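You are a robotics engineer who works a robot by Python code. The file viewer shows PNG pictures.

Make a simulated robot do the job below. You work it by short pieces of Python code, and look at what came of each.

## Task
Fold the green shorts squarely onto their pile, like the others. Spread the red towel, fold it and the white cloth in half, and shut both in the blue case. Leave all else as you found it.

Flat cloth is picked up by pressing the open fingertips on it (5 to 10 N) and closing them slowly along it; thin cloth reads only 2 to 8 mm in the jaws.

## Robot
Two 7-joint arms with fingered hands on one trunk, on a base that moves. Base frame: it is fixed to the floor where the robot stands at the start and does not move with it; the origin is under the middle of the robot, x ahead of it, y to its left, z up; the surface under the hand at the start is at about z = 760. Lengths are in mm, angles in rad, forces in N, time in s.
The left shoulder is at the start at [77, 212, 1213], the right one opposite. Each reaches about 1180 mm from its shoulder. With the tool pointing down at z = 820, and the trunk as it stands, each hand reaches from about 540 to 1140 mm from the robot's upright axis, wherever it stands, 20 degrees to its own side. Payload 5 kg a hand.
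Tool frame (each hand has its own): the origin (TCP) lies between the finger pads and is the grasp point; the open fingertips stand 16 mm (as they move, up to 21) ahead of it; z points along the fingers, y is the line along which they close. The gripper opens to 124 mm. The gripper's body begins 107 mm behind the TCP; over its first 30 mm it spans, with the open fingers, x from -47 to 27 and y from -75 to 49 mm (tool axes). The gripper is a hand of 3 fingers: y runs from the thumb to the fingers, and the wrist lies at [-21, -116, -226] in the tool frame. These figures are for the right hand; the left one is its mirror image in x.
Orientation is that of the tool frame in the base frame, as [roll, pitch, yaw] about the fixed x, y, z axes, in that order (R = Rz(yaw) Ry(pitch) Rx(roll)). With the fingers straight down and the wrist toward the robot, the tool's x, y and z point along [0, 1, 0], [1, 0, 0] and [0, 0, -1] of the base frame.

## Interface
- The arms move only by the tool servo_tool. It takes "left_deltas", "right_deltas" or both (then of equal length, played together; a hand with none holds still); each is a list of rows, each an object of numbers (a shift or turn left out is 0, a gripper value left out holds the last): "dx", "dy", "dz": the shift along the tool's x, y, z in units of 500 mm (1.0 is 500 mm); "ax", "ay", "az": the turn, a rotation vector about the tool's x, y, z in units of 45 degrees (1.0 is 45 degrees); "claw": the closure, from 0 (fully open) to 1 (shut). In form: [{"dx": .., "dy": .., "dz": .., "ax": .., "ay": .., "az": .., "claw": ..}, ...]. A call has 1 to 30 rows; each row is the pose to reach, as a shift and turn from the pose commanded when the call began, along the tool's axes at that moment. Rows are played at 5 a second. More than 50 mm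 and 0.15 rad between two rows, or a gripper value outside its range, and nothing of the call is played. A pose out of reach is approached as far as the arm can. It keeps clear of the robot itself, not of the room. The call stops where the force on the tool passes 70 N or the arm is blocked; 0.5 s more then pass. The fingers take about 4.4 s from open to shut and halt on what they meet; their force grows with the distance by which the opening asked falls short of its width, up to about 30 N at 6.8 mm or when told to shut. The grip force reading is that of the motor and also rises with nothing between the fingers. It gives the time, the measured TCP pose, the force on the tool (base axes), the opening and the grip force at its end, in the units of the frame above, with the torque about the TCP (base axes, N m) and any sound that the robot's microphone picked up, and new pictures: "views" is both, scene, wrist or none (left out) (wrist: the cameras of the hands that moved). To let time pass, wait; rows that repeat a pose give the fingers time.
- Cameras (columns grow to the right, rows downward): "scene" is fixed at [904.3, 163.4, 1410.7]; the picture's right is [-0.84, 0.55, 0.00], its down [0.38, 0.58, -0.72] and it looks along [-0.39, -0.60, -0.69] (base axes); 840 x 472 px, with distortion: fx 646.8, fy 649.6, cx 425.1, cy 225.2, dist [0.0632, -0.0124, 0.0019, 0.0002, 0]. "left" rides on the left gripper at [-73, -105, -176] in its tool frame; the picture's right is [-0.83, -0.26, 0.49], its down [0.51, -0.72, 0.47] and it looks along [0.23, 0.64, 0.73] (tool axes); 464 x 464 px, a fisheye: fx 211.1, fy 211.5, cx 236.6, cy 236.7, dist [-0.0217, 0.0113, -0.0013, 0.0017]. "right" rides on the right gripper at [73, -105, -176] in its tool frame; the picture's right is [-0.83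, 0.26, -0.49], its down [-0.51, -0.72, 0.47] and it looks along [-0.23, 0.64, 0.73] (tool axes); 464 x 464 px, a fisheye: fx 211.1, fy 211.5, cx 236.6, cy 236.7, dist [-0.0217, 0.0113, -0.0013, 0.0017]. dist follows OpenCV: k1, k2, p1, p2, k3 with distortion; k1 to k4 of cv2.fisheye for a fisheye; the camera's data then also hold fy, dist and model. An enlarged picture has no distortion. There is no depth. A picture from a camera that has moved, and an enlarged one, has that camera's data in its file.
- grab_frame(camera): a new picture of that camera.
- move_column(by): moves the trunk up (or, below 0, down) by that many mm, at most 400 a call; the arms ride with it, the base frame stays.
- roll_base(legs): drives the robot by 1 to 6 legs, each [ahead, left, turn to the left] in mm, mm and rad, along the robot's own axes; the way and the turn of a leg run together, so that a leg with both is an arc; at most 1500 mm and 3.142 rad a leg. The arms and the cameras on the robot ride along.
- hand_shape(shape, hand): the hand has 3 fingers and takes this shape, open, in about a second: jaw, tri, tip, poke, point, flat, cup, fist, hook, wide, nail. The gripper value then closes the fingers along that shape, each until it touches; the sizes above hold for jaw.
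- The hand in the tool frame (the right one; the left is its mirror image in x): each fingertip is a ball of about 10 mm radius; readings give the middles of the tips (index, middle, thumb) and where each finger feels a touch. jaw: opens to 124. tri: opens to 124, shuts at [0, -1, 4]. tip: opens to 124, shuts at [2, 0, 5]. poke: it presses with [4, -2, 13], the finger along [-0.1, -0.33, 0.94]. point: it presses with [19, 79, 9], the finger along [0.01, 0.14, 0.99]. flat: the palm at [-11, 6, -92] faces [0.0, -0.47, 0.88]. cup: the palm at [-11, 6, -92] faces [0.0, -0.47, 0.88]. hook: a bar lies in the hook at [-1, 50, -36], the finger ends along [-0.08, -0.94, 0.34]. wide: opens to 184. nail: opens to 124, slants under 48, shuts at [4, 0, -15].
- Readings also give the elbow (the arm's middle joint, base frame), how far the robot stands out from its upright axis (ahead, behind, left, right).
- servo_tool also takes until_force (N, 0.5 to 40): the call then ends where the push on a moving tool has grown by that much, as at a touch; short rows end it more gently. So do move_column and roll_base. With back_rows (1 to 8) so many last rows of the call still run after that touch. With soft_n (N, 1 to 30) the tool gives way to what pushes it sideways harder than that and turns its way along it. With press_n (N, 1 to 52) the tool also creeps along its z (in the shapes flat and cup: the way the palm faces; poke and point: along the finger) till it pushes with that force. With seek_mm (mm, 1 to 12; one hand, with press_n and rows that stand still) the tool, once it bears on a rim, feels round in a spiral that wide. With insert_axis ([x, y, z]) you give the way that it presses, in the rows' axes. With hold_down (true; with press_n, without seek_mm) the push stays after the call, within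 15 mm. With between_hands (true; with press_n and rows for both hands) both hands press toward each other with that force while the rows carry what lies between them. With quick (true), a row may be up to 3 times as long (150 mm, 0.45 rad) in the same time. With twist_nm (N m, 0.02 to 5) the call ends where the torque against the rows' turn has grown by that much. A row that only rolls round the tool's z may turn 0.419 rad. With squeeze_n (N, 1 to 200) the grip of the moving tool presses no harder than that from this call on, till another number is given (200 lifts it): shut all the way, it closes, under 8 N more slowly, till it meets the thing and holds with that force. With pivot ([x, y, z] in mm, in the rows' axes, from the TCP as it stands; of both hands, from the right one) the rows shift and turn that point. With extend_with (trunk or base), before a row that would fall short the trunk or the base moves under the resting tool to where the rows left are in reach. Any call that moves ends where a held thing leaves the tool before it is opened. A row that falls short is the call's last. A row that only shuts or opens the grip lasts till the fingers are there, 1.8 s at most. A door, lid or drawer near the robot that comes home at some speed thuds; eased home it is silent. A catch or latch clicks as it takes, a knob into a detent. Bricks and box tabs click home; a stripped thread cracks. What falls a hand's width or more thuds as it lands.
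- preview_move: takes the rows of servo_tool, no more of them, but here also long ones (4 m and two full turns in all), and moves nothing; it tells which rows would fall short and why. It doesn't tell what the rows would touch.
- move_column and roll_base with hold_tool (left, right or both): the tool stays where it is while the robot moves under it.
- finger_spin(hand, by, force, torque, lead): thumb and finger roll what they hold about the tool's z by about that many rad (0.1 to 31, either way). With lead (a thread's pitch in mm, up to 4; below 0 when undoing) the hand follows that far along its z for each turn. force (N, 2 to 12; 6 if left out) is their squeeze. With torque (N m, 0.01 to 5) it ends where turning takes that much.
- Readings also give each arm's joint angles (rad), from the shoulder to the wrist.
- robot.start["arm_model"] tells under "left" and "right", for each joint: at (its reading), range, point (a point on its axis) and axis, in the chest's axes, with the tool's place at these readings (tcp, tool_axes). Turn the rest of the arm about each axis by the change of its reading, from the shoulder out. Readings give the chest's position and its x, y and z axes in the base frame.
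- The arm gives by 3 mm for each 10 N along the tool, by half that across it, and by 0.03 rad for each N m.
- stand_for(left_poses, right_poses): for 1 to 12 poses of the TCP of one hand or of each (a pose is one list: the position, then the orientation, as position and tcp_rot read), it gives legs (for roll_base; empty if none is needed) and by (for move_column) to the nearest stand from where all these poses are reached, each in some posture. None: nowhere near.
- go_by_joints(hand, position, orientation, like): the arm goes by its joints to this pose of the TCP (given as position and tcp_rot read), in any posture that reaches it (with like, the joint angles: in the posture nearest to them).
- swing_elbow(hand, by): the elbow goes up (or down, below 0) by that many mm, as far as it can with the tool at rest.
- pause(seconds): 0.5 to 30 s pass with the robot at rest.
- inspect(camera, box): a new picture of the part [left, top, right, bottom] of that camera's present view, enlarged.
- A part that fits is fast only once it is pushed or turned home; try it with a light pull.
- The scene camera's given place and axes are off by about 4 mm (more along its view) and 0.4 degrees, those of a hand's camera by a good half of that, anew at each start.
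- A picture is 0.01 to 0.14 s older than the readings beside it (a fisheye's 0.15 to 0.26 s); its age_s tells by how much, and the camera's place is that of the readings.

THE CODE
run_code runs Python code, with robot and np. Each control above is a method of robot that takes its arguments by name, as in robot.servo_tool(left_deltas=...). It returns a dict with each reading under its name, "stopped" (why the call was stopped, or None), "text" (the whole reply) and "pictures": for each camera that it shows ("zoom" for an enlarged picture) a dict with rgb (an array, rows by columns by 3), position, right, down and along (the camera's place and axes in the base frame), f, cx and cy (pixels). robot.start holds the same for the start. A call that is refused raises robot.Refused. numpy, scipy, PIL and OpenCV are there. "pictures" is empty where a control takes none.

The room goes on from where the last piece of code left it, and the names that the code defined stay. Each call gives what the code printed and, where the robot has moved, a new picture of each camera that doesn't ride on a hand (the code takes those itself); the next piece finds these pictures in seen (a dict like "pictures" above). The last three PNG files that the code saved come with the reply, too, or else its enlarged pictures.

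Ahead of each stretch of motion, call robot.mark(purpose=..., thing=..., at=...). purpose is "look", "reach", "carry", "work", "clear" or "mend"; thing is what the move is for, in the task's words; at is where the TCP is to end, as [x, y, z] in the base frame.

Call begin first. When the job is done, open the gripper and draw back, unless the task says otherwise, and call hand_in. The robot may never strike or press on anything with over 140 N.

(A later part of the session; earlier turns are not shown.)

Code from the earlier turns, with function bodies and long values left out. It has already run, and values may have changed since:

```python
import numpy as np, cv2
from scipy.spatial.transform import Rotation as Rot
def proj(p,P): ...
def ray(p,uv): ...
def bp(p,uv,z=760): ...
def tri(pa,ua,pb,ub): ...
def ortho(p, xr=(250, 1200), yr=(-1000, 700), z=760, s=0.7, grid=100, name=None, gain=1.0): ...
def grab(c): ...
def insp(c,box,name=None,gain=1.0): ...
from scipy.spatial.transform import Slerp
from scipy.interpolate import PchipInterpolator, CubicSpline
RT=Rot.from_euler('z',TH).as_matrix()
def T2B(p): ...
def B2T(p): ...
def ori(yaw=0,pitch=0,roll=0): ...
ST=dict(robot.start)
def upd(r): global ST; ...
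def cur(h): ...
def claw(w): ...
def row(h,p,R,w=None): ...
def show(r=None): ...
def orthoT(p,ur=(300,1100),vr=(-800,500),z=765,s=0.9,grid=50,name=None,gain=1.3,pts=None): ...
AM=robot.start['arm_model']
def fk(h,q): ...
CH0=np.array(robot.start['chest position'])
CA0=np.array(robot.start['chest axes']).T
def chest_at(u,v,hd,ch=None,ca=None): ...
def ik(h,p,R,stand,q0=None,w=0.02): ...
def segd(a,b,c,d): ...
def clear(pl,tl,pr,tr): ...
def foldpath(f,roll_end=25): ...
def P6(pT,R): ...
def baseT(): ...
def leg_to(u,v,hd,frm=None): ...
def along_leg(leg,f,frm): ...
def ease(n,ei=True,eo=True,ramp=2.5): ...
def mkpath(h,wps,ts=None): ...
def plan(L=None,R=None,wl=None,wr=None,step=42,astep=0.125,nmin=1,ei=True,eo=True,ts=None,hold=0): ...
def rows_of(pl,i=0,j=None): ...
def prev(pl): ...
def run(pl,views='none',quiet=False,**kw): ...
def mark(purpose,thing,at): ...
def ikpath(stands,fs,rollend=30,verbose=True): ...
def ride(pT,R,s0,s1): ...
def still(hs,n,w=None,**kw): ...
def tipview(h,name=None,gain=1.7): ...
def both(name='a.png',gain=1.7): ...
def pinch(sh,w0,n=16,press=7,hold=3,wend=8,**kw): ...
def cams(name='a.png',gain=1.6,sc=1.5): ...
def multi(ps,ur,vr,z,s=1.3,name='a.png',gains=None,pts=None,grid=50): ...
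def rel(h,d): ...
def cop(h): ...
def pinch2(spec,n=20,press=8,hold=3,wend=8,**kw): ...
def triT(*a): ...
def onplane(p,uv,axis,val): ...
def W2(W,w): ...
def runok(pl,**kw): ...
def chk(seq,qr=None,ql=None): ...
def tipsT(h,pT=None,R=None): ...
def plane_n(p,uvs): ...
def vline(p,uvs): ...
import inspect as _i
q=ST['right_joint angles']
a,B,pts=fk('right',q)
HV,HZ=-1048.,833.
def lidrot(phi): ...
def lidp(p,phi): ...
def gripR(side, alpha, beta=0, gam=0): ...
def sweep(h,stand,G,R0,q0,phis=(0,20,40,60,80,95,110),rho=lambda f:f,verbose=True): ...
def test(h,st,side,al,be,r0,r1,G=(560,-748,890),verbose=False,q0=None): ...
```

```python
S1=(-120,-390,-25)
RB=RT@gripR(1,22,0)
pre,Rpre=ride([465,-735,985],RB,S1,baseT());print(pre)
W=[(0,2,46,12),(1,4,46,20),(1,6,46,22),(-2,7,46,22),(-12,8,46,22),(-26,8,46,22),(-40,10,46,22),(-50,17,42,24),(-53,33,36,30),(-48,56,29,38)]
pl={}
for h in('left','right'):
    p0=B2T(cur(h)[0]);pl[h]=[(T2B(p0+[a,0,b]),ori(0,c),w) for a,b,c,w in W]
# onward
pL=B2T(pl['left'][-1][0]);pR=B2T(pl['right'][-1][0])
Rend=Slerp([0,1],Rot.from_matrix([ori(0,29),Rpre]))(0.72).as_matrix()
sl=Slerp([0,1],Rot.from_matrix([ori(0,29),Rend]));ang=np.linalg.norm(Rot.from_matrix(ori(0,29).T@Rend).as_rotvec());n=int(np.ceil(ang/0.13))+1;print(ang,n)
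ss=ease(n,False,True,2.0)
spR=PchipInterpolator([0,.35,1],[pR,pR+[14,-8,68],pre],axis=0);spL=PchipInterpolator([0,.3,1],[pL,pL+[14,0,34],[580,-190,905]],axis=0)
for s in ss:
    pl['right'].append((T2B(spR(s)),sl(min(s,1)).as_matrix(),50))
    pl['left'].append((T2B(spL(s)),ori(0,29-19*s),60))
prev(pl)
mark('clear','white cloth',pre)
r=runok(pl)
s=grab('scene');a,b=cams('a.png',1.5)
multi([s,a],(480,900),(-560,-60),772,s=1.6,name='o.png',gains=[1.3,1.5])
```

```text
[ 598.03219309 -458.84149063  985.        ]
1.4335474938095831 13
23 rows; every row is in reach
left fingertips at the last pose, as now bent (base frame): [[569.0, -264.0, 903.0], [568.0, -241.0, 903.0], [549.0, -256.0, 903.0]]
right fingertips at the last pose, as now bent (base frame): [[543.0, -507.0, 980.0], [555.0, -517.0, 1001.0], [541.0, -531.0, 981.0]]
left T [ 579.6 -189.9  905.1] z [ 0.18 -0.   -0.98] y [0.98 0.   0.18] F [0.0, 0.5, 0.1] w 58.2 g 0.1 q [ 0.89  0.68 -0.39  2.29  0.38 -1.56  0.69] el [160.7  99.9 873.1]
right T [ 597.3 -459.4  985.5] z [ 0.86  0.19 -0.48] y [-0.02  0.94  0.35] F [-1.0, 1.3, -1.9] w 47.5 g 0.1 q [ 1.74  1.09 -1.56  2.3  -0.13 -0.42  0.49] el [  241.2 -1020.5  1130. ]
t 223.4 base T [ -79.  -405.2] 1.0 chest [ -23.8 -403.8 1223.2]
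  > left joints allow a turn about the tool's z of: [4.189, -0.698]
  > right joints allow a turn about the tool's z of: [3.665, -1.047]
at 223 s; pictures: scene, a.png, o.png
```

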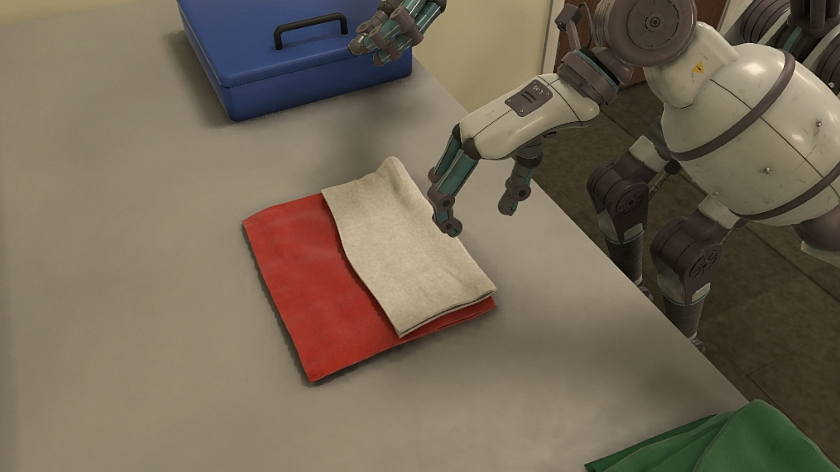

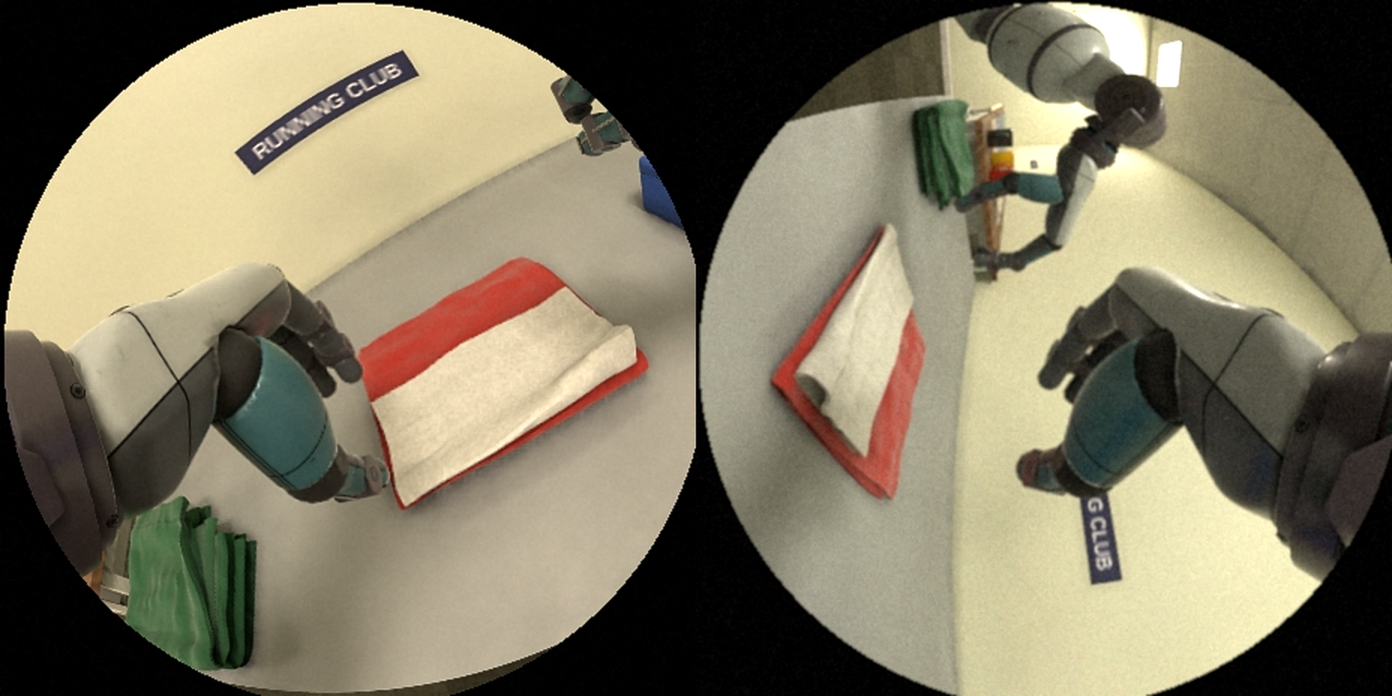

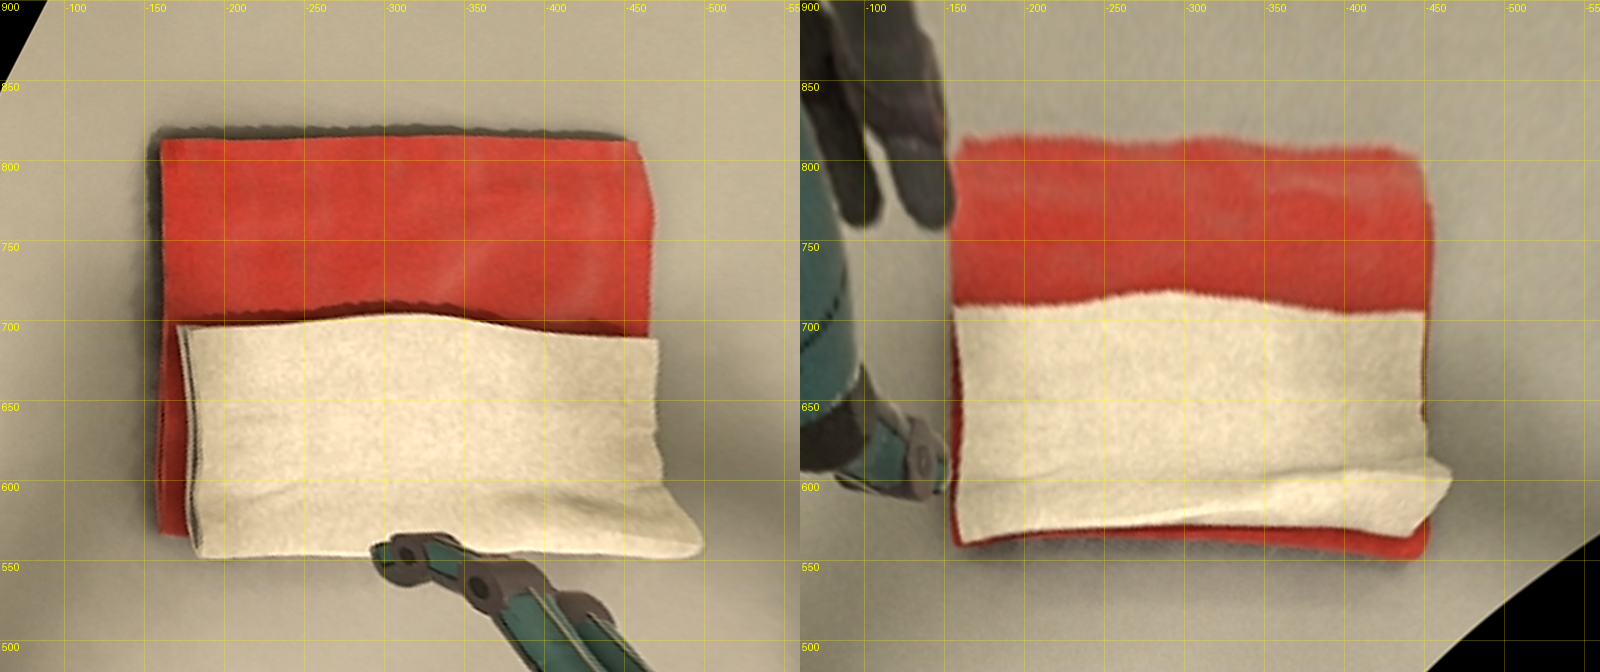

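```python
mark('reach','blue case',[465,-735,985])
leg=leg_to(*S1);print(leg)
r=upd(robot.roll_base(legs=[leg],hold_tool='left'));show(r)
s=grab('scene');a,b=cams('a.png',1.5)
```

```text
[-43.63777188915514, 6.398068140442336, -0.4537787143782138]
left T [ 580.4 -190.6  904.9] z [ 0.18 -0.   -0.98] y [ 0.98 -0.    0.18] F [0.1, 0.4, 0.1] w 58.2 g 0.0 q [ 0.22  0.92  0.36  2.38  0.48 -1.46  0.82] el [157.3 138.9 934. ]
right T [ 463.8 -738.   985.8] z [ 0.86 -0.2  -0.48] y [0.39 0.85 0.35] F [-0.1, 1.6, -1.9] w 47.5 g 0.0 q [ 1.74  1.09 -1.56  2.3  -0.13 -0.42  0.49] el [ -101.9 -1084.3  1131. ]
t 227.9 base T [-123.3 -388.5] -25.2 chest [ -70.  -415.3 1223.7]
at 228 s; pictures: scene, a.png
```

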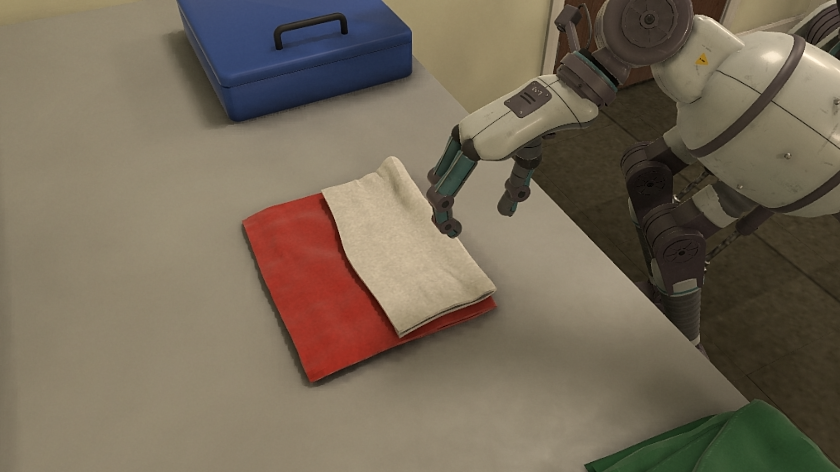

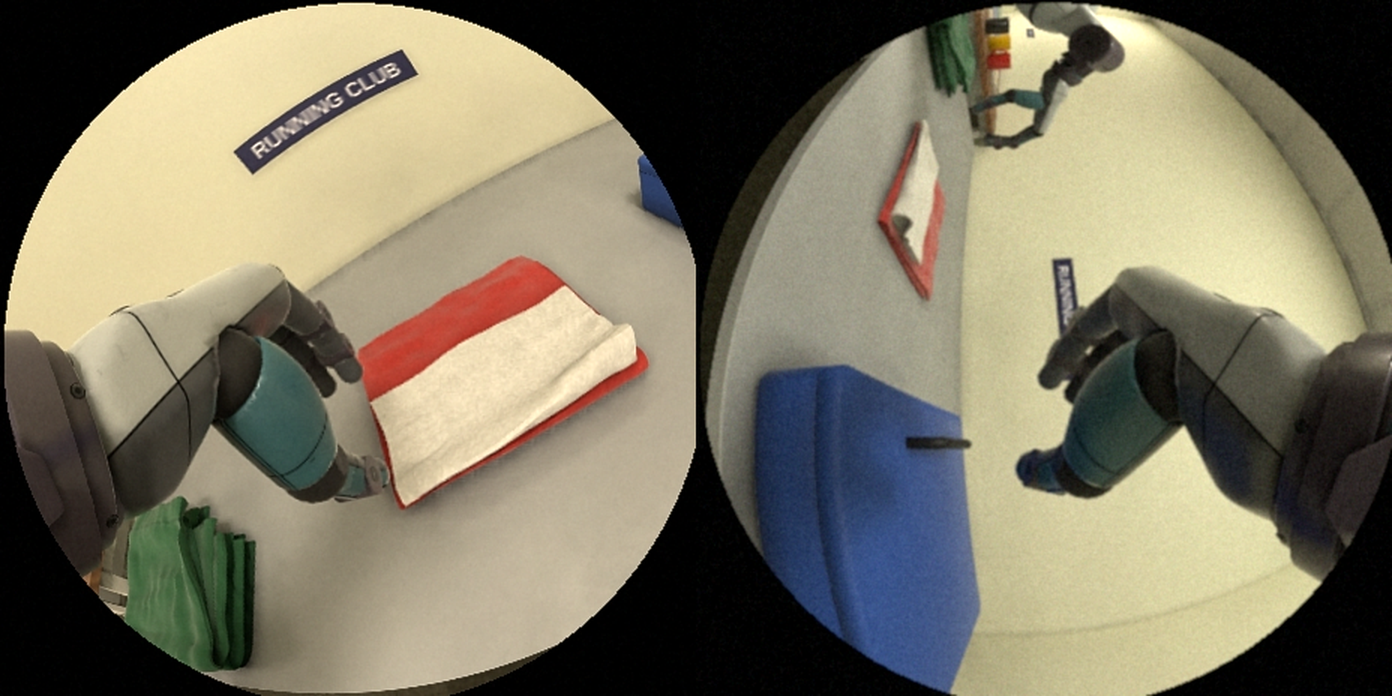

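```python
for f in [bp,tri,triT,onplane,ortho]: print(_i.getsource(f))
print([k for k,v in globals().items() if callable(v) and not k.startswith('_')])
z1=insp('right',[110,255,200,345],'z1.png',1.8)
z2=insp('scene',[250,0,370,68],'z2.png',1.5)
print(z1['rgb'].shape,z2['rgb'].shape,B2T(z1['position']))
```

```text
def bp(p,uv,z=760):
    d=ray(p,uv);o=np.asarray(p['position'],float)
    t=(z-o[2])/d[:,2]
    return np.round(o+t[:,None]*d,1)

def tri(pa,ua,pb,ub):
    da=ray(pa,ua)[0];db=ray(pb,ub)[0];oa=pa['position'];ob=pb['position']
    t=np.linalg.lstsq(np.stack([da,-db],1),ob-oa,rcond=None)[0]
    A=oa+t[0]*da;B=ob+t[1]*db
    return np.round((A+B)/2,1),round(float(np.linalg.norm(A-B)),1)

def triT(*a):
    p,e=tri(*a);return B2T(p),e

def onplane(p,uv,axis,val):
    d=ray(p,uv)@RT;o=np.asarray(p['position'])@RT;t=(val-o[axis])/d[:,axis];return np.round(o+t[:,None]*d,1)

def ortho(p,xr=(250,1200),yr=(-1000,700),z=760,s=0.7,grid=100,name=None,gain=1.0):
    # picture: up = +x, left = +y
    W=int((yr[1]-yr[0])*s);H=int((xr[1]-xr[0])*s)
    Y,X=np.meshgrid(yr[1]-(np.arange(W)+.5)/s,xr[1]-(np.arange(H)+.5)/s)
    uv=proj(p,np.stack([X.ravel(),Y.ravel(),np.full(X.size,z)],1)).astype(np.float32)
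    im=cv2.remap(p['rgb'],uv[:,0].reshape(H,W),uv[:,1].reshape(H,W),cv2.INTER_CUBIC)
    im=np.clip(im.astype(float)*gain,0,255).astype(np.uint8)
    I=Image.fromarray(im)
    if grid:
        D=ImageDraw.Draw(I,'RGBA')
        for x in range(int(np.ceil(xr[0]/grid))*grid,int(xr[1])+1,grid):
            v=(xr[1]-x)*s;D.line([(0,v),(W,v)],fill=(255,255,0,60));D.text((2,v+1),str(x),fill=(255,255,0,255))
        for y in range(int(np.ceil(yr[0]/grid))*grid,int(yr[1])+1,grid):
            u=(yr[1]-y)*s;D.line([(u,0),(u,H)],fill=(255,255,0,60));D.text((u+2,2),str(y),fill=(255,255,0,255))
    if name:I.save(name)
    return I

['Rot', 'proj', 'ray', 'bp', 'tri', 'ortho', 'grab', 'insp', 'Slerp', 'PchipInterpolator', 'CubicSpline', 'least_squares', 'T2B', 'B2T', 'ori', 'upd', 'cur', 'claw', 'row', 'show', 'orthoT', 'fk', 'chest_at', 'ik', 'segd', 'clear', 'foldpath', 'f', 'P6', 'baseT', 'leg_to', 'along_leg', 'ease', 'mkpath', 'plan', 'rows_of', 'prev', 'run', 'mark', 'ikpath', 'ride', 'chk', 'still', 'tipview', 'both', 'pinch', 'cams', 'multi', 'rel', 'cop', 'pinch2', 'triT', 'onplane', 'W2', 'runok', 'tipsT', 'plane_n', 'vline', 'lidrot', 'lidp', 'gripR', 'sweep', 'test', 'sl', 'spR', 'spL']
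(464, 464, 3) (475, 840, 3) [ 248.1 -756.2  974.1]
at 228 s; pictures: z1.png, z2.png
```

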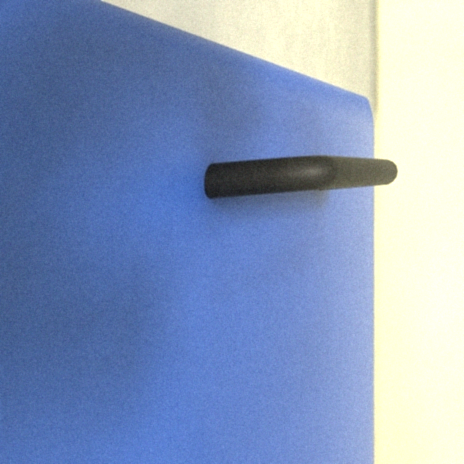

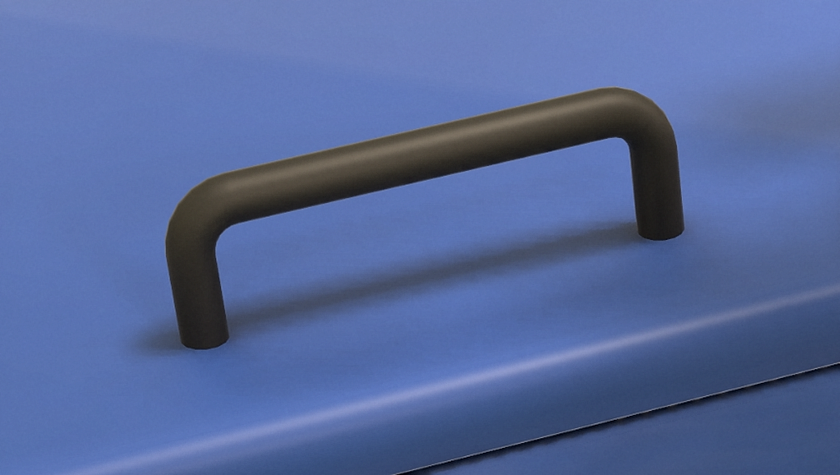

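```python
print('near post foot',triT(z1,[[211,181]],z2,[[661,230]]))
print('near corner',triT(z1,[[320,173]],z2,[[642,120]]))
print('far corner',triT(z1,[[386,171]],z2,[[202,212]]))
print(onplane(z1,[[211,181],[320,173],[320,156],[320,190]],0,532),onplane(z1,[[386,171],[386,159],[386,184]],0,648))
print(onplane(z2,[[661,230],[204,338],[642,120],[202,212],[430,155],[430,132],[430,180]],1,-756))
print(onplane(z2,[[661,230],[204,338],[642,120],[202,212],[430,155]],1,-748))
zz=insp('right',[10,220,240,450],'z1.png',1.8)
```

```text
near post foot (array([ 528.1, -750.2,  855.5]), 7.3)
near corner (array([ 532.1, -749.3,  888.6]), 2.5)
far corner (array([ 644.2, -748.9,  887.9]), 6.6)
[[ 532.  -748.2  850.5]
 [ 532.  -748.6  887.5]
 [ 532.  -742.9  887.4]
 [ 532.  -754.2  887.6]] [[ 648.  -747.2  884.1]
 [ 648.  -741.5  884.1]
 [ 648.  -753.3  884. ]]
[[ 528.1 -756.   856.3]
 [ 648.3 -756.   855.6]
 [ 530.4 -756.   886.4]
 [ 643.6 -756.   887.8]
 [ 585.6 -756.   889.5]
 [ 584.9 -756.   895.3]
 [ 586.4 -756.   883.1]]
[[ 530.9 -748.   860.6]
 [ 650.1 -748.   859.9]
 [ 533.2 -748.   890.5]
 [ 645.5 -748.   891.9]
 [ 587.9 -748.   893.6]]
at 228 s; pictures: z1.png
```

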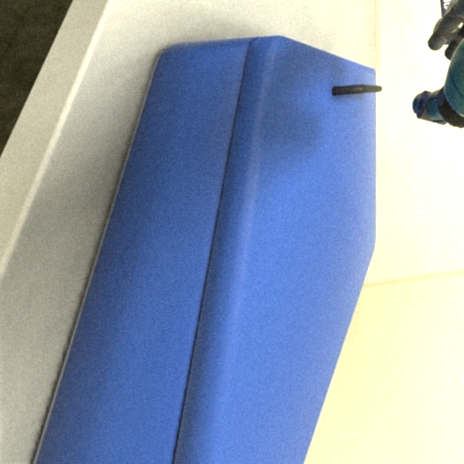

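```python
G=np.array([556,-748,886.5])
mark('reach','blue case',G)
pl=plan(R=[([492,-746,935],RB),([530,-748,900],RB),(G,RB)],wr=44,step=30,ts=[.5,.8,1])
r=runok(pl)
a=grab('right');z2=insp('scene',[230,0,430,112],'z2.png',1.5)
z1=insp('right',[130,200,300,370],'z1.png',1.8)
print([np.round(t) for t in tipsT('right')])
```

```text
left T [ 580.5 -190.5  904.8] z [ 0.18 -0.   -0.98] y [ 0.98 -0.    0.18] F [0.2, 0.4, 0.0] w 58.2 g 0.1 q [ 0.22  0.92  0.36  2.38  0.48 -1.46  0.82] el [158.3 138.7 934. ]
right T [ 555.9 -747.5  886. ] z [ 0.93 -0.   -0.38] y [0. 1. 0.] F [-0.1, 1.6, -1.7] w 44.3 g 0.1 q [ 1.85  0.9  -1.77  1.88 -0.2   0.09  0.16] el [  -11.3 -1068.1  1134.1]
t 230.5 base T [-123.3 -388.6] -25.2 chest [ -69.8 -415.2 1223.7]
  > right joints allow a turn about the tool's z of: [2.443, -0.698]
[array([ 558., -717.,  876.]), array([ 566., -716.,  899.]), array([ 558., -781.,  885.])]
at 230 s; pictures: scene, z2.png, z1.png
```

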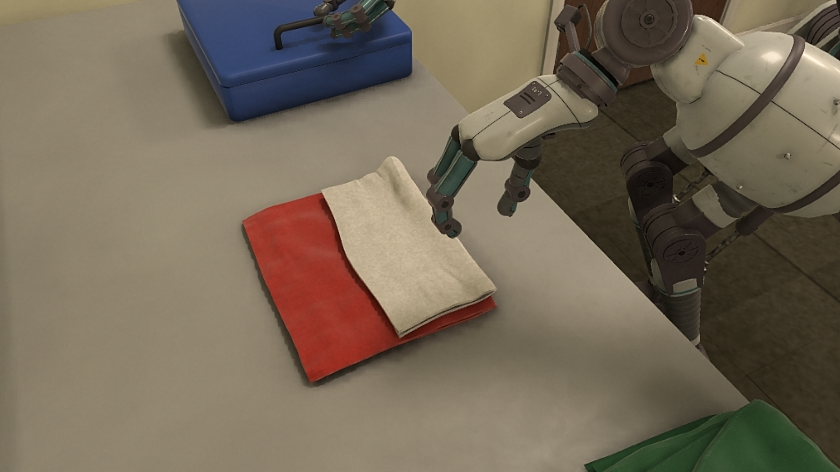

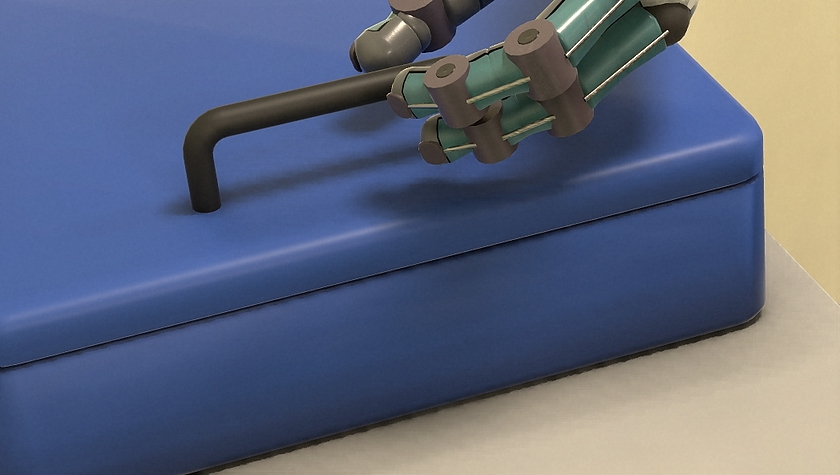

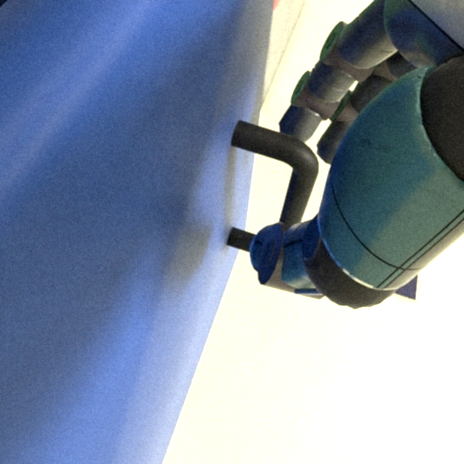

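```python
print(onplane(z1,[[238,133],[300,190],[292,218],[232,238]],1,-748), onplane(z1,[[238,133]],0,529))
F0=np.array(ST['right_force']);print(F0)
mark('reach','blue case',G)
r=upd(robot.servo_tool(right_deltas=[{'claw':1.0},{'claw':1.0}]));show(r)
print(ST['right_fingertips'],ST['right_touch'])
z1=insp('right',[130,200,300,370],'z1.png',1.8);z2=insp('scene',[230,0,430,112],'z2.png',1.5)
```

```text
[[ 531.  -748.   852.7]
 [ 563.4 -748.   885.6]
 [ 596.3 -748.   886.1]
 [ 652.1 -748.   853.6]] [[ 529.  -749.3  853.1]]
[-0.1  1.6 -1.7]
left T [ 580.6 -190.6  904.8] z [ 0.18 -0.   -0.98] y [ 0.98 -0.    0.18] F [0.2, 0.4, 0.1] w 58.2 g 0.1 q [ 0.22  0.92  0.36  2.38  0.48 -1.46  0.82] el [158.3 138.7 934. ]
right T [ 556.6 -748.   886.2] z [ 0.93  0.   -0.37] y [-0.  1.  0.] F [0.1, 1.6, -1.6] w 2.5 g 28.7 q [ 1.84  0.9  -1.76  1.88 -0.21  0.09  0.15] el [  -12.  -1068.3  1131.9]
t 233.2 base T [-123.3 -388.6] -25.2 chest [ -69.7 -415.3 1223.7]
  > left_mean force: [0.17, 0.3, 0.02]
  > right_mean force: [-0.13, 1.78, -1.58]
  > right_touch: [[3.8, 4.4, 2.4], [-9.9, 6.4, 15.3], [-1.0, -4.6, 3.3]]
  > right joints allow a turn about the tool's z of: [2.443, -0.698]
[[8.4, 8.6, 3.7], [-15.7, 9.1, 4.0], [0.4, -13.3, 3.5]] [[3.8, 4.4, 2.4], [-9.9, 6.4, 15.3], [-1.0, -4.6, 3.3]]
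at 233 s; pictures: scene, z1.png, z2.png
```

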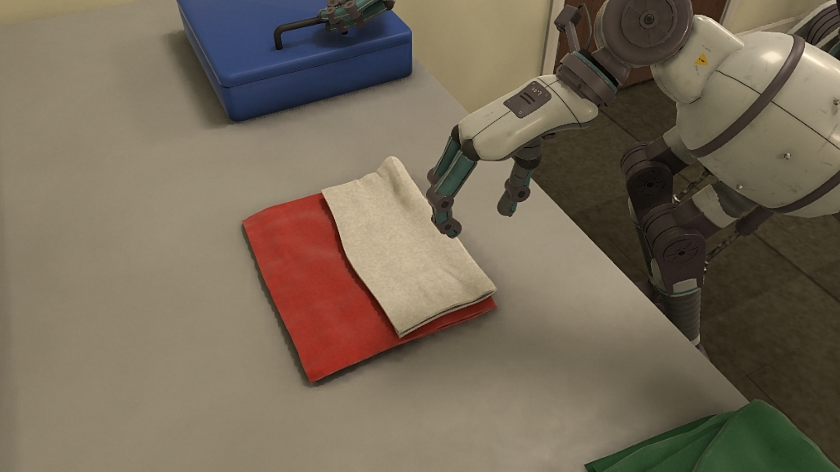

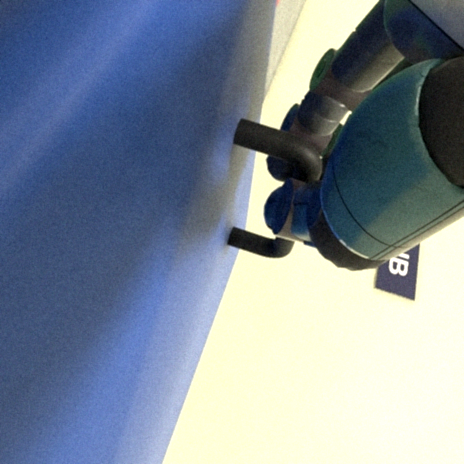

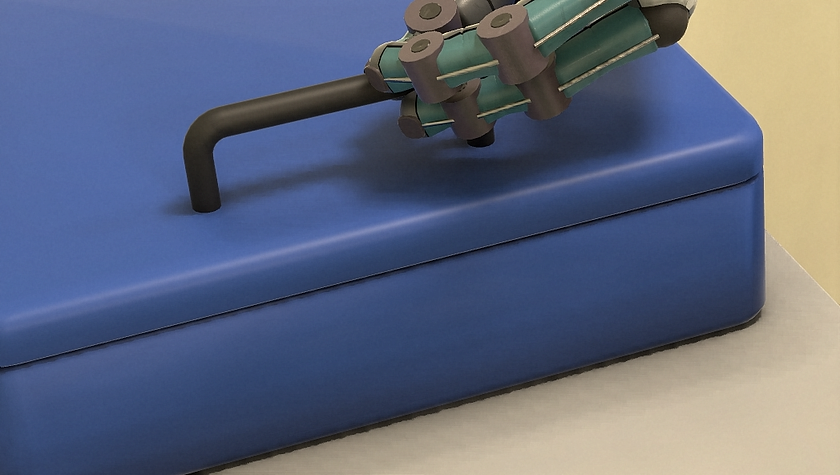

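```python
HV,HZ=-1048.,831.
G=B2T(cur('right')[0]).astype(float);RG=RT.T@cur('right')[1]
def lidpose(phi): return T2B(lidp(G,phi)),RT@lidrot(phi)@RG
def lidplan(phis,w=0): return {'right':[(*lidpose(f),w) for f in phis]}
mark('work','blue case',lidp(G,100))
prev(lidplan(np.linspace(4,112,28)))
r=run(lidplan([0.7,1.6,2.6,3.6,4.6,5.6,6.6]),until_force=14)
print(ST['right_touch'],ST['right_moment'])
z1=insp('right',[10,200,260,450],'z1.png',1.8);z2=insp('scene',[170,0,430,146],'z2.png',1.5)
```

```text
28 rows; every row is in reach
right fingertips at the last pose, as now bent (base frame): [[417.0, -1261.0, 1100.0], [424.0, -1283.0, 1093.0], [419.0, -1260.0, 1078.0]]
left T [ 581.1 -191.   904.5] z [ 0.18 -0.   -0.98] y [ 0.98 -0.    0.18] F [0.2, 0.3, -0.1] w 58.2 g 0.1 q [ 0.22  0.92  0.36  2.38  0.48 -1.46  0.82] el [158.3 138.7 934. ]
right T [ 557.  -756.3  919.8] z [ 0.93  0.05 -0.37] y [-0.01  0.99  0.11] F [0.4, -0.2, -11.3] w 0.8 g 30.2 q [ 1.82  0.94 -1.68  1.87 -0.15  0.17  0.19] el [  -27.8 -1071.9  1129.9]
t 235.1 base T [-123.3 -388.5] -25.2 chest [ -69.2 -415.9 1223.7]
  > right_touch: [[0.1, 3.3, 2.5], [-12.4, 4.2, 14.3], [-2.8, -5.9, 2.9]]
  > right joints allow a turn about the tool's z of: [5.061, -0.873]
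[[0.1, 3.3, 2.5], [-12.4, 4.2, 14.3], [-2.8, -5.9, 2.9]] [-0.02, -0.36, -0.24]
at 235 s; pictures: scene, z1.png, z2.png
```

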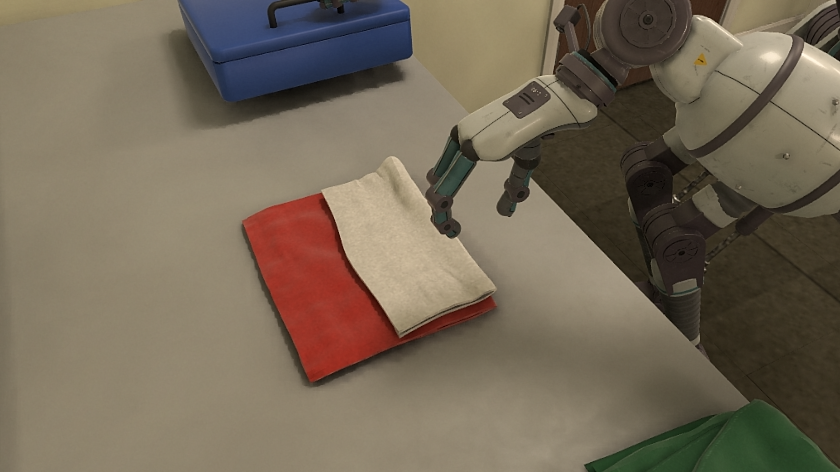

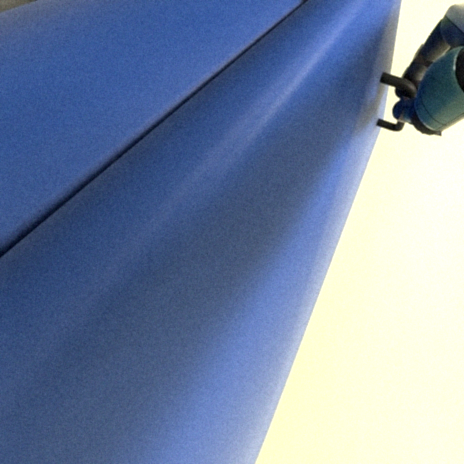

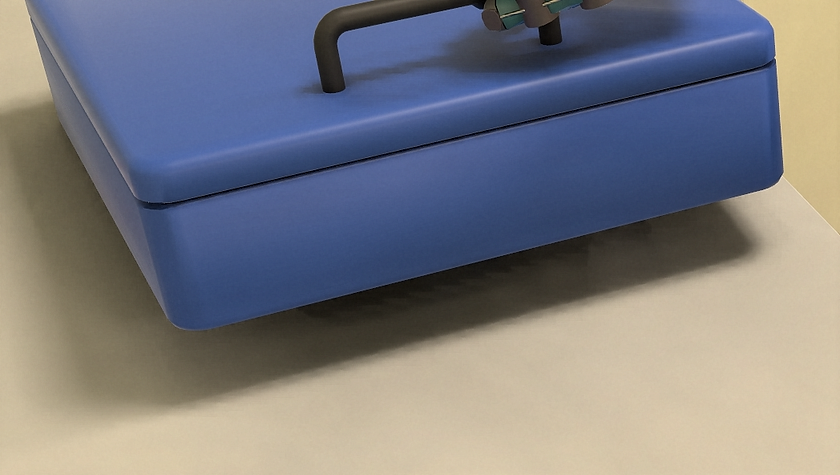

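```python
z1=insp('scene',[180,20,300,110],'z1.png',1.9);z2=insp('scene',[300,0,420,90],'z2.png',1.9)
a,b=cams('a.png',1.6)
```

```text
at 235 s; pictures: z1.png, z2.png, a.png
```

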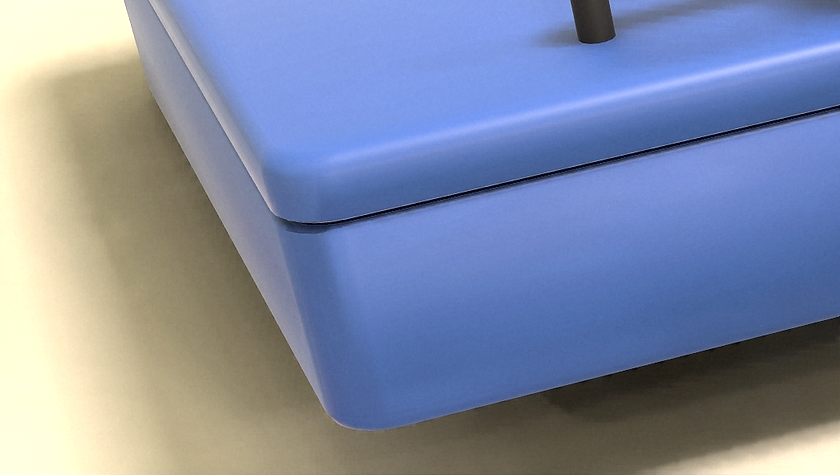

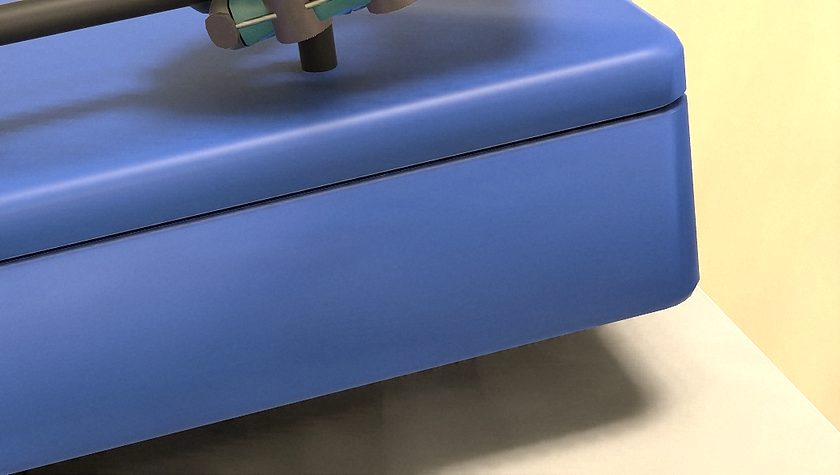

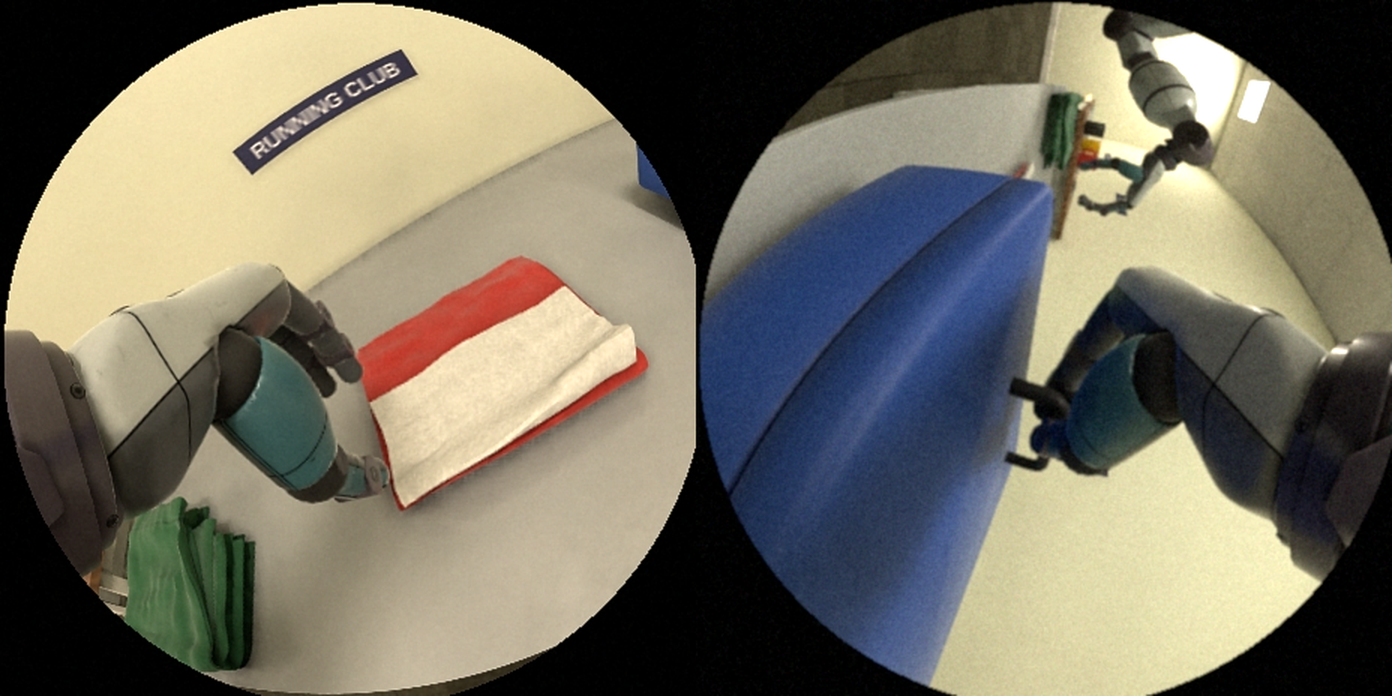

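```python
RC=RT@gripR(1,25,-45);zc=gripR(1,25,-45)[:,2]
C=np.array([436,-716,800.]);Cp=C-75*zc;print(Cp)
pl=plan(L=[([470,-440,895],Slerp([0,1],Rot.from_matrix([cur('left')[1],RC]))(0.55).as_matrix()),([385,-625,850],RC),(Cp,RC)],wl=88,ts=[.5,.88,1])
n=len(pl['left']);ph=np.r_[5.8,4.6,3.4,2.3,1.4,0.8,0.4,0.1,np.zeros(n-8)]
pl['right']=[(*lidpose(f),0) for f in ph]
prev(pl)
mark('reach','blue case',Cp)
r=runok(pl)
a,b=cams('a.png',1.6);s=grab('scene');z2=insp('scene',[170,0,500,186],'z2.png',1.5)
```

```text
[ 387.93577135 -667.93577135  831.69636963]
17 rows; left hand would fall short: row 5, 6, 7, 8, 9, 10, 11, 12, 13, 14, 15, 16, 17 (row 5: joint 4 at its end (1 is at the shoulder); short by 37.0 mm and 0.105 rad; another posture of the arm reaches the last pose; with extend_with the robot looks for a place from which the rows are in reach)
left fingertips at the last pose, as now bent (base frame): [[345.0, -689.0, 839.0], [339.0, -680.0, 816.0], [279.0, -735.0, 831.0]]
right fingertips at the last pose, as now bent (base frame): [[471.0, -797.0, 882.0], [480.0, -799.0, 902.0], [470.0, -819.0, 888.0]]
NOT RUN 17 rows: left hand would fall short: row 5, 6, 7, 8, 9, 10, 11, 12, 13, 14, 15, 16, 17 (row 5: joint 4 at its end (1 is at the shoulder); short by 37.0 mm and 0.105 rad; another posture of the arm reaches the last pose; with extend_with the robot looks for a place from which the rows are in reach)
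left fingertips at the last pose, as now bent (base frame): [[345.0, -689.0, 839.0], [339.0, -680.0, 816.0], [279.0, -735.0, 831.0]]
right fingertips at the last pose, as now bent (base frame): [[471.0, -797.0, 882.0], [480.0, -799.0, 902.0], [470.0, -819.0, 888.0]]
at 235 s; pictures: scene, a.png, z2.png
```

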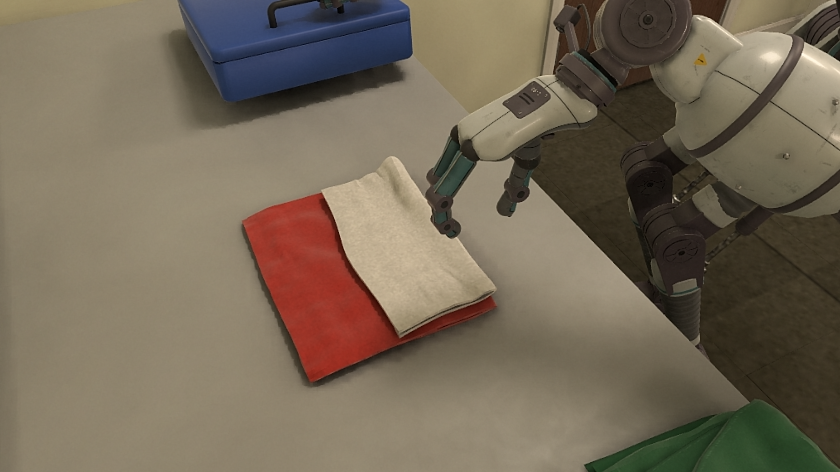

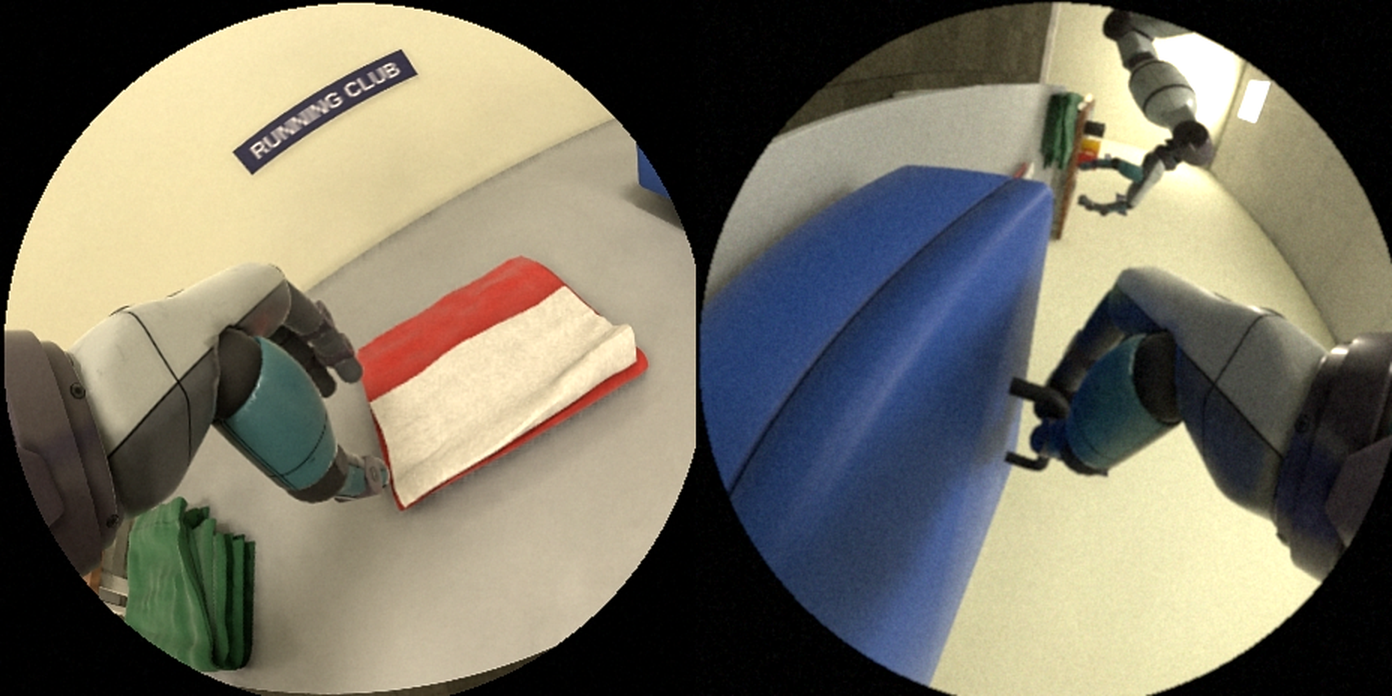

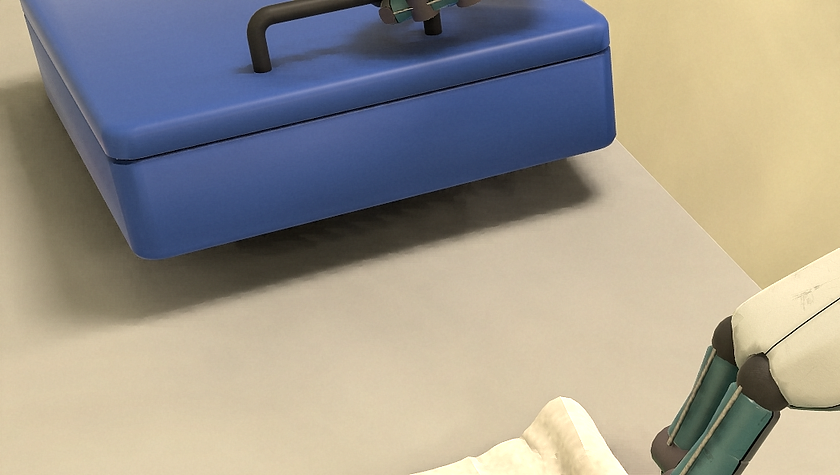

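```python
RC=RT@gripR(1,30,-82);zc=gripR(1,30,-82)[:,2]
C=np.array([592,-681,803.]);Cp=C-26*zc;print(Cp)
pl=plan(L=[([600,-430,900],Slerp([0,1],Rot.from_matrix([cur('left')[1],RC]))(0.55).as_matrix()),(C-100*zc,RC),(Cp,RC)],wl=0,ts=[.5,.85,1])
n=len(pl['left']);ph=np.r_[5.8,4.6,3.4,2.3,1.4,0.8,0.4,0.1,np.zeros(n-8)]
pl['right']=[(*lidpose(f),0) for f in ph]
mark('reach','blue case',Cp)
r=runok(pl)
a,b=cams('a.png',1.6);s=grab('scene');z2=insp('scene',[170,0,500,186],'z2.png',1.5)
```

```text
[ 588.86628654 -658.70247009  816.        ]
left T [ 588.5 -657.6  816.8] z [ 0.12 -0.86 -0.5 ] y [ 0.99  0.14 -0.  ] F [0.9, -0.4, -0.3] w 0.0 g 2.8 q [ 0.61  0.22 -0.26  1.99  0.16 -0.86  1.34] el [ 152.1 -177.9  751.1]
right T [ 556.4 -747.3  886.5] z [ 0.93  0.   -0.37] y [-0.    1.    0.01] F [-0.1, 1.5, -10.2] w 1.1 g 29.9 q [ 1.84  0.9  -1.76  1.88 -0.21  0.09  0.16] el [  -12.3 -1068.4  1132.1]
t 239.4 base T [-123.3 -388.6] -25.2 chest [ -69.3 -415.8 1223.4]
  > right_touch: [[-0.2, 4.0, 3.6], [-12.1, 5.0, 13.9], [-3.4, -6.2, 3.5]]
  > left joints allow a turn about the tool's z of: [5.76, -1.571]
  > right joints allow a turn about the tool's z of: [2.443, -0.698]
at 239 s; pictures: scene, a.png, z2.png
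```

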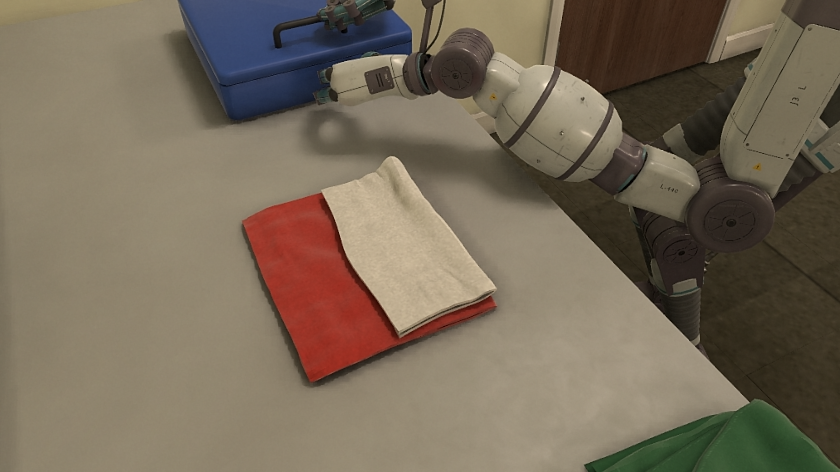

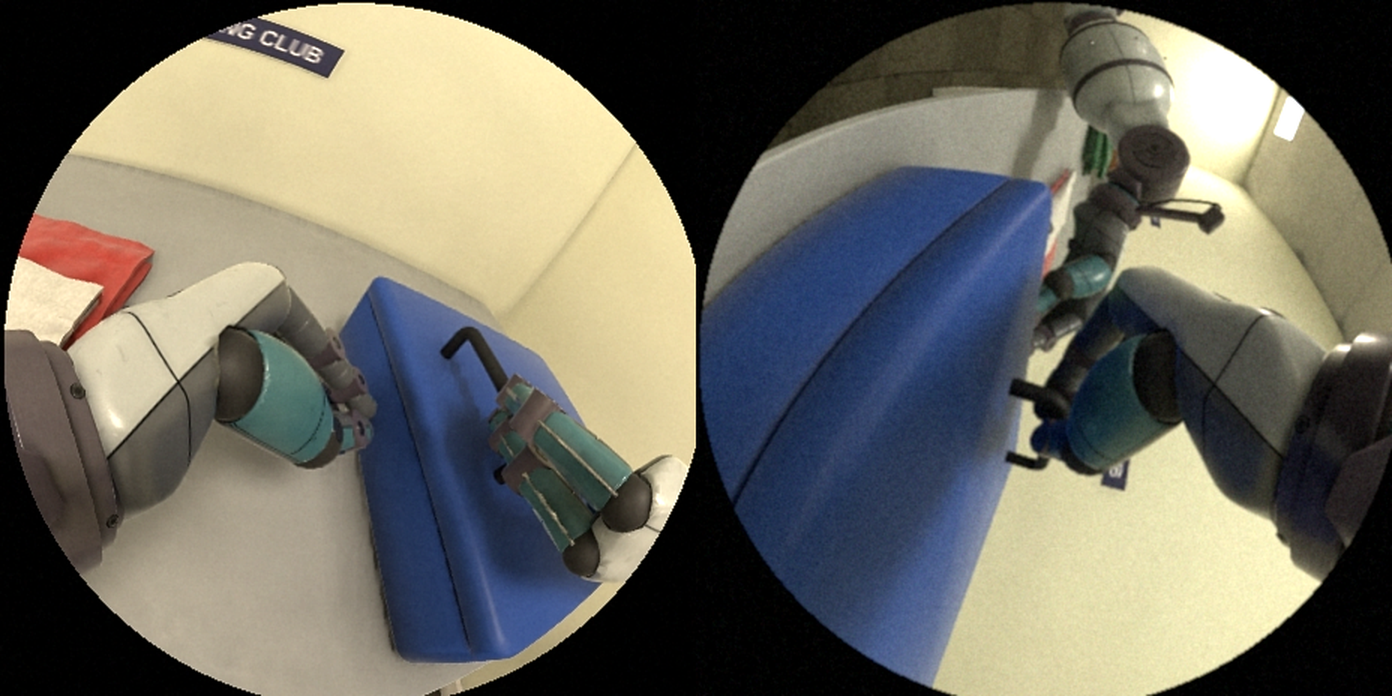

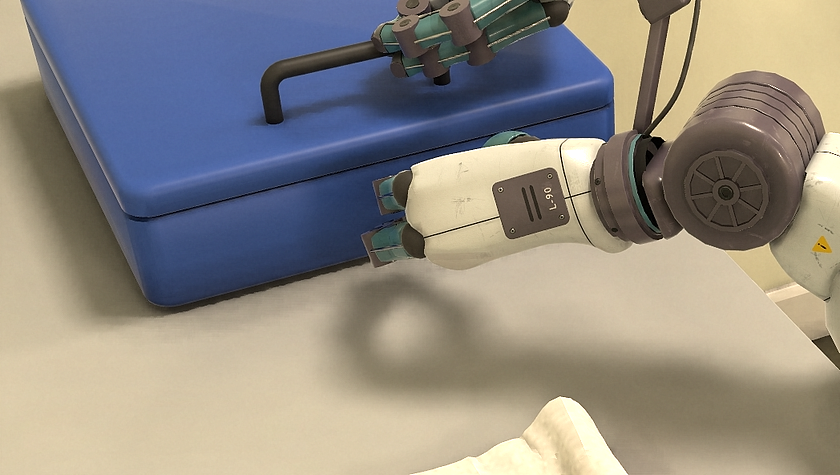

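```python
mark('work','blue case',C)
r=upd(robot.servo_tool(left_deltas=[{'dz':d/500} for d in(8,15,20,24,28,32,36)],until_force=3));show(r)
print(ST['left_touch'] if 'left_touch' in r else None)
```

```text
STOPPED: stopped in row 6 (left hand): the force on the tool changed by as much as was asked; the commanded pose now lies on the row's line, as far along as the tool got
left T [ 591.  -677.8  805.7] z [ 0.12 -0.86 -0.5 ] y [ 0.99  0.14 -0.  ] F [0.9, -0.4, -0.7] w 0.0 g 3.4 q [ 0.64  0.24 -0.32  1.95  0.12 -0.83  1.41] el [ 167.5 -179.3  755. ]
right T [ 556.7 -748.7  885.5] z [ 0.93  0.   -0.37] y [-0.    1.    0.01] F [0.3, 0.4, -11.0] w 1.1 g 30.2 q [ 1.84  0.9  -1.76  1.88 -0.21  0.09  0.16] el [  -12.2 -1068.4  1130.8]
t 241.2 base T [-123.3 -388.6] -25.2 chest [ -69.3 -415.9 1223.6]
  > right_touch: [[-0.2, 4.6, 1.7], [-12.4, 4.7, 13.7], [-3.2, -5.7, 2.9]]
  > left joints allow a turn about the tool's z of: [5.76, -2.094]
  > stopped in row 6 (left hand): the force on the tool changed by as much as was asked; the commanded pose now lies on the row's line, as far along as the tool got
None
at 241 s; pictures: scene
```

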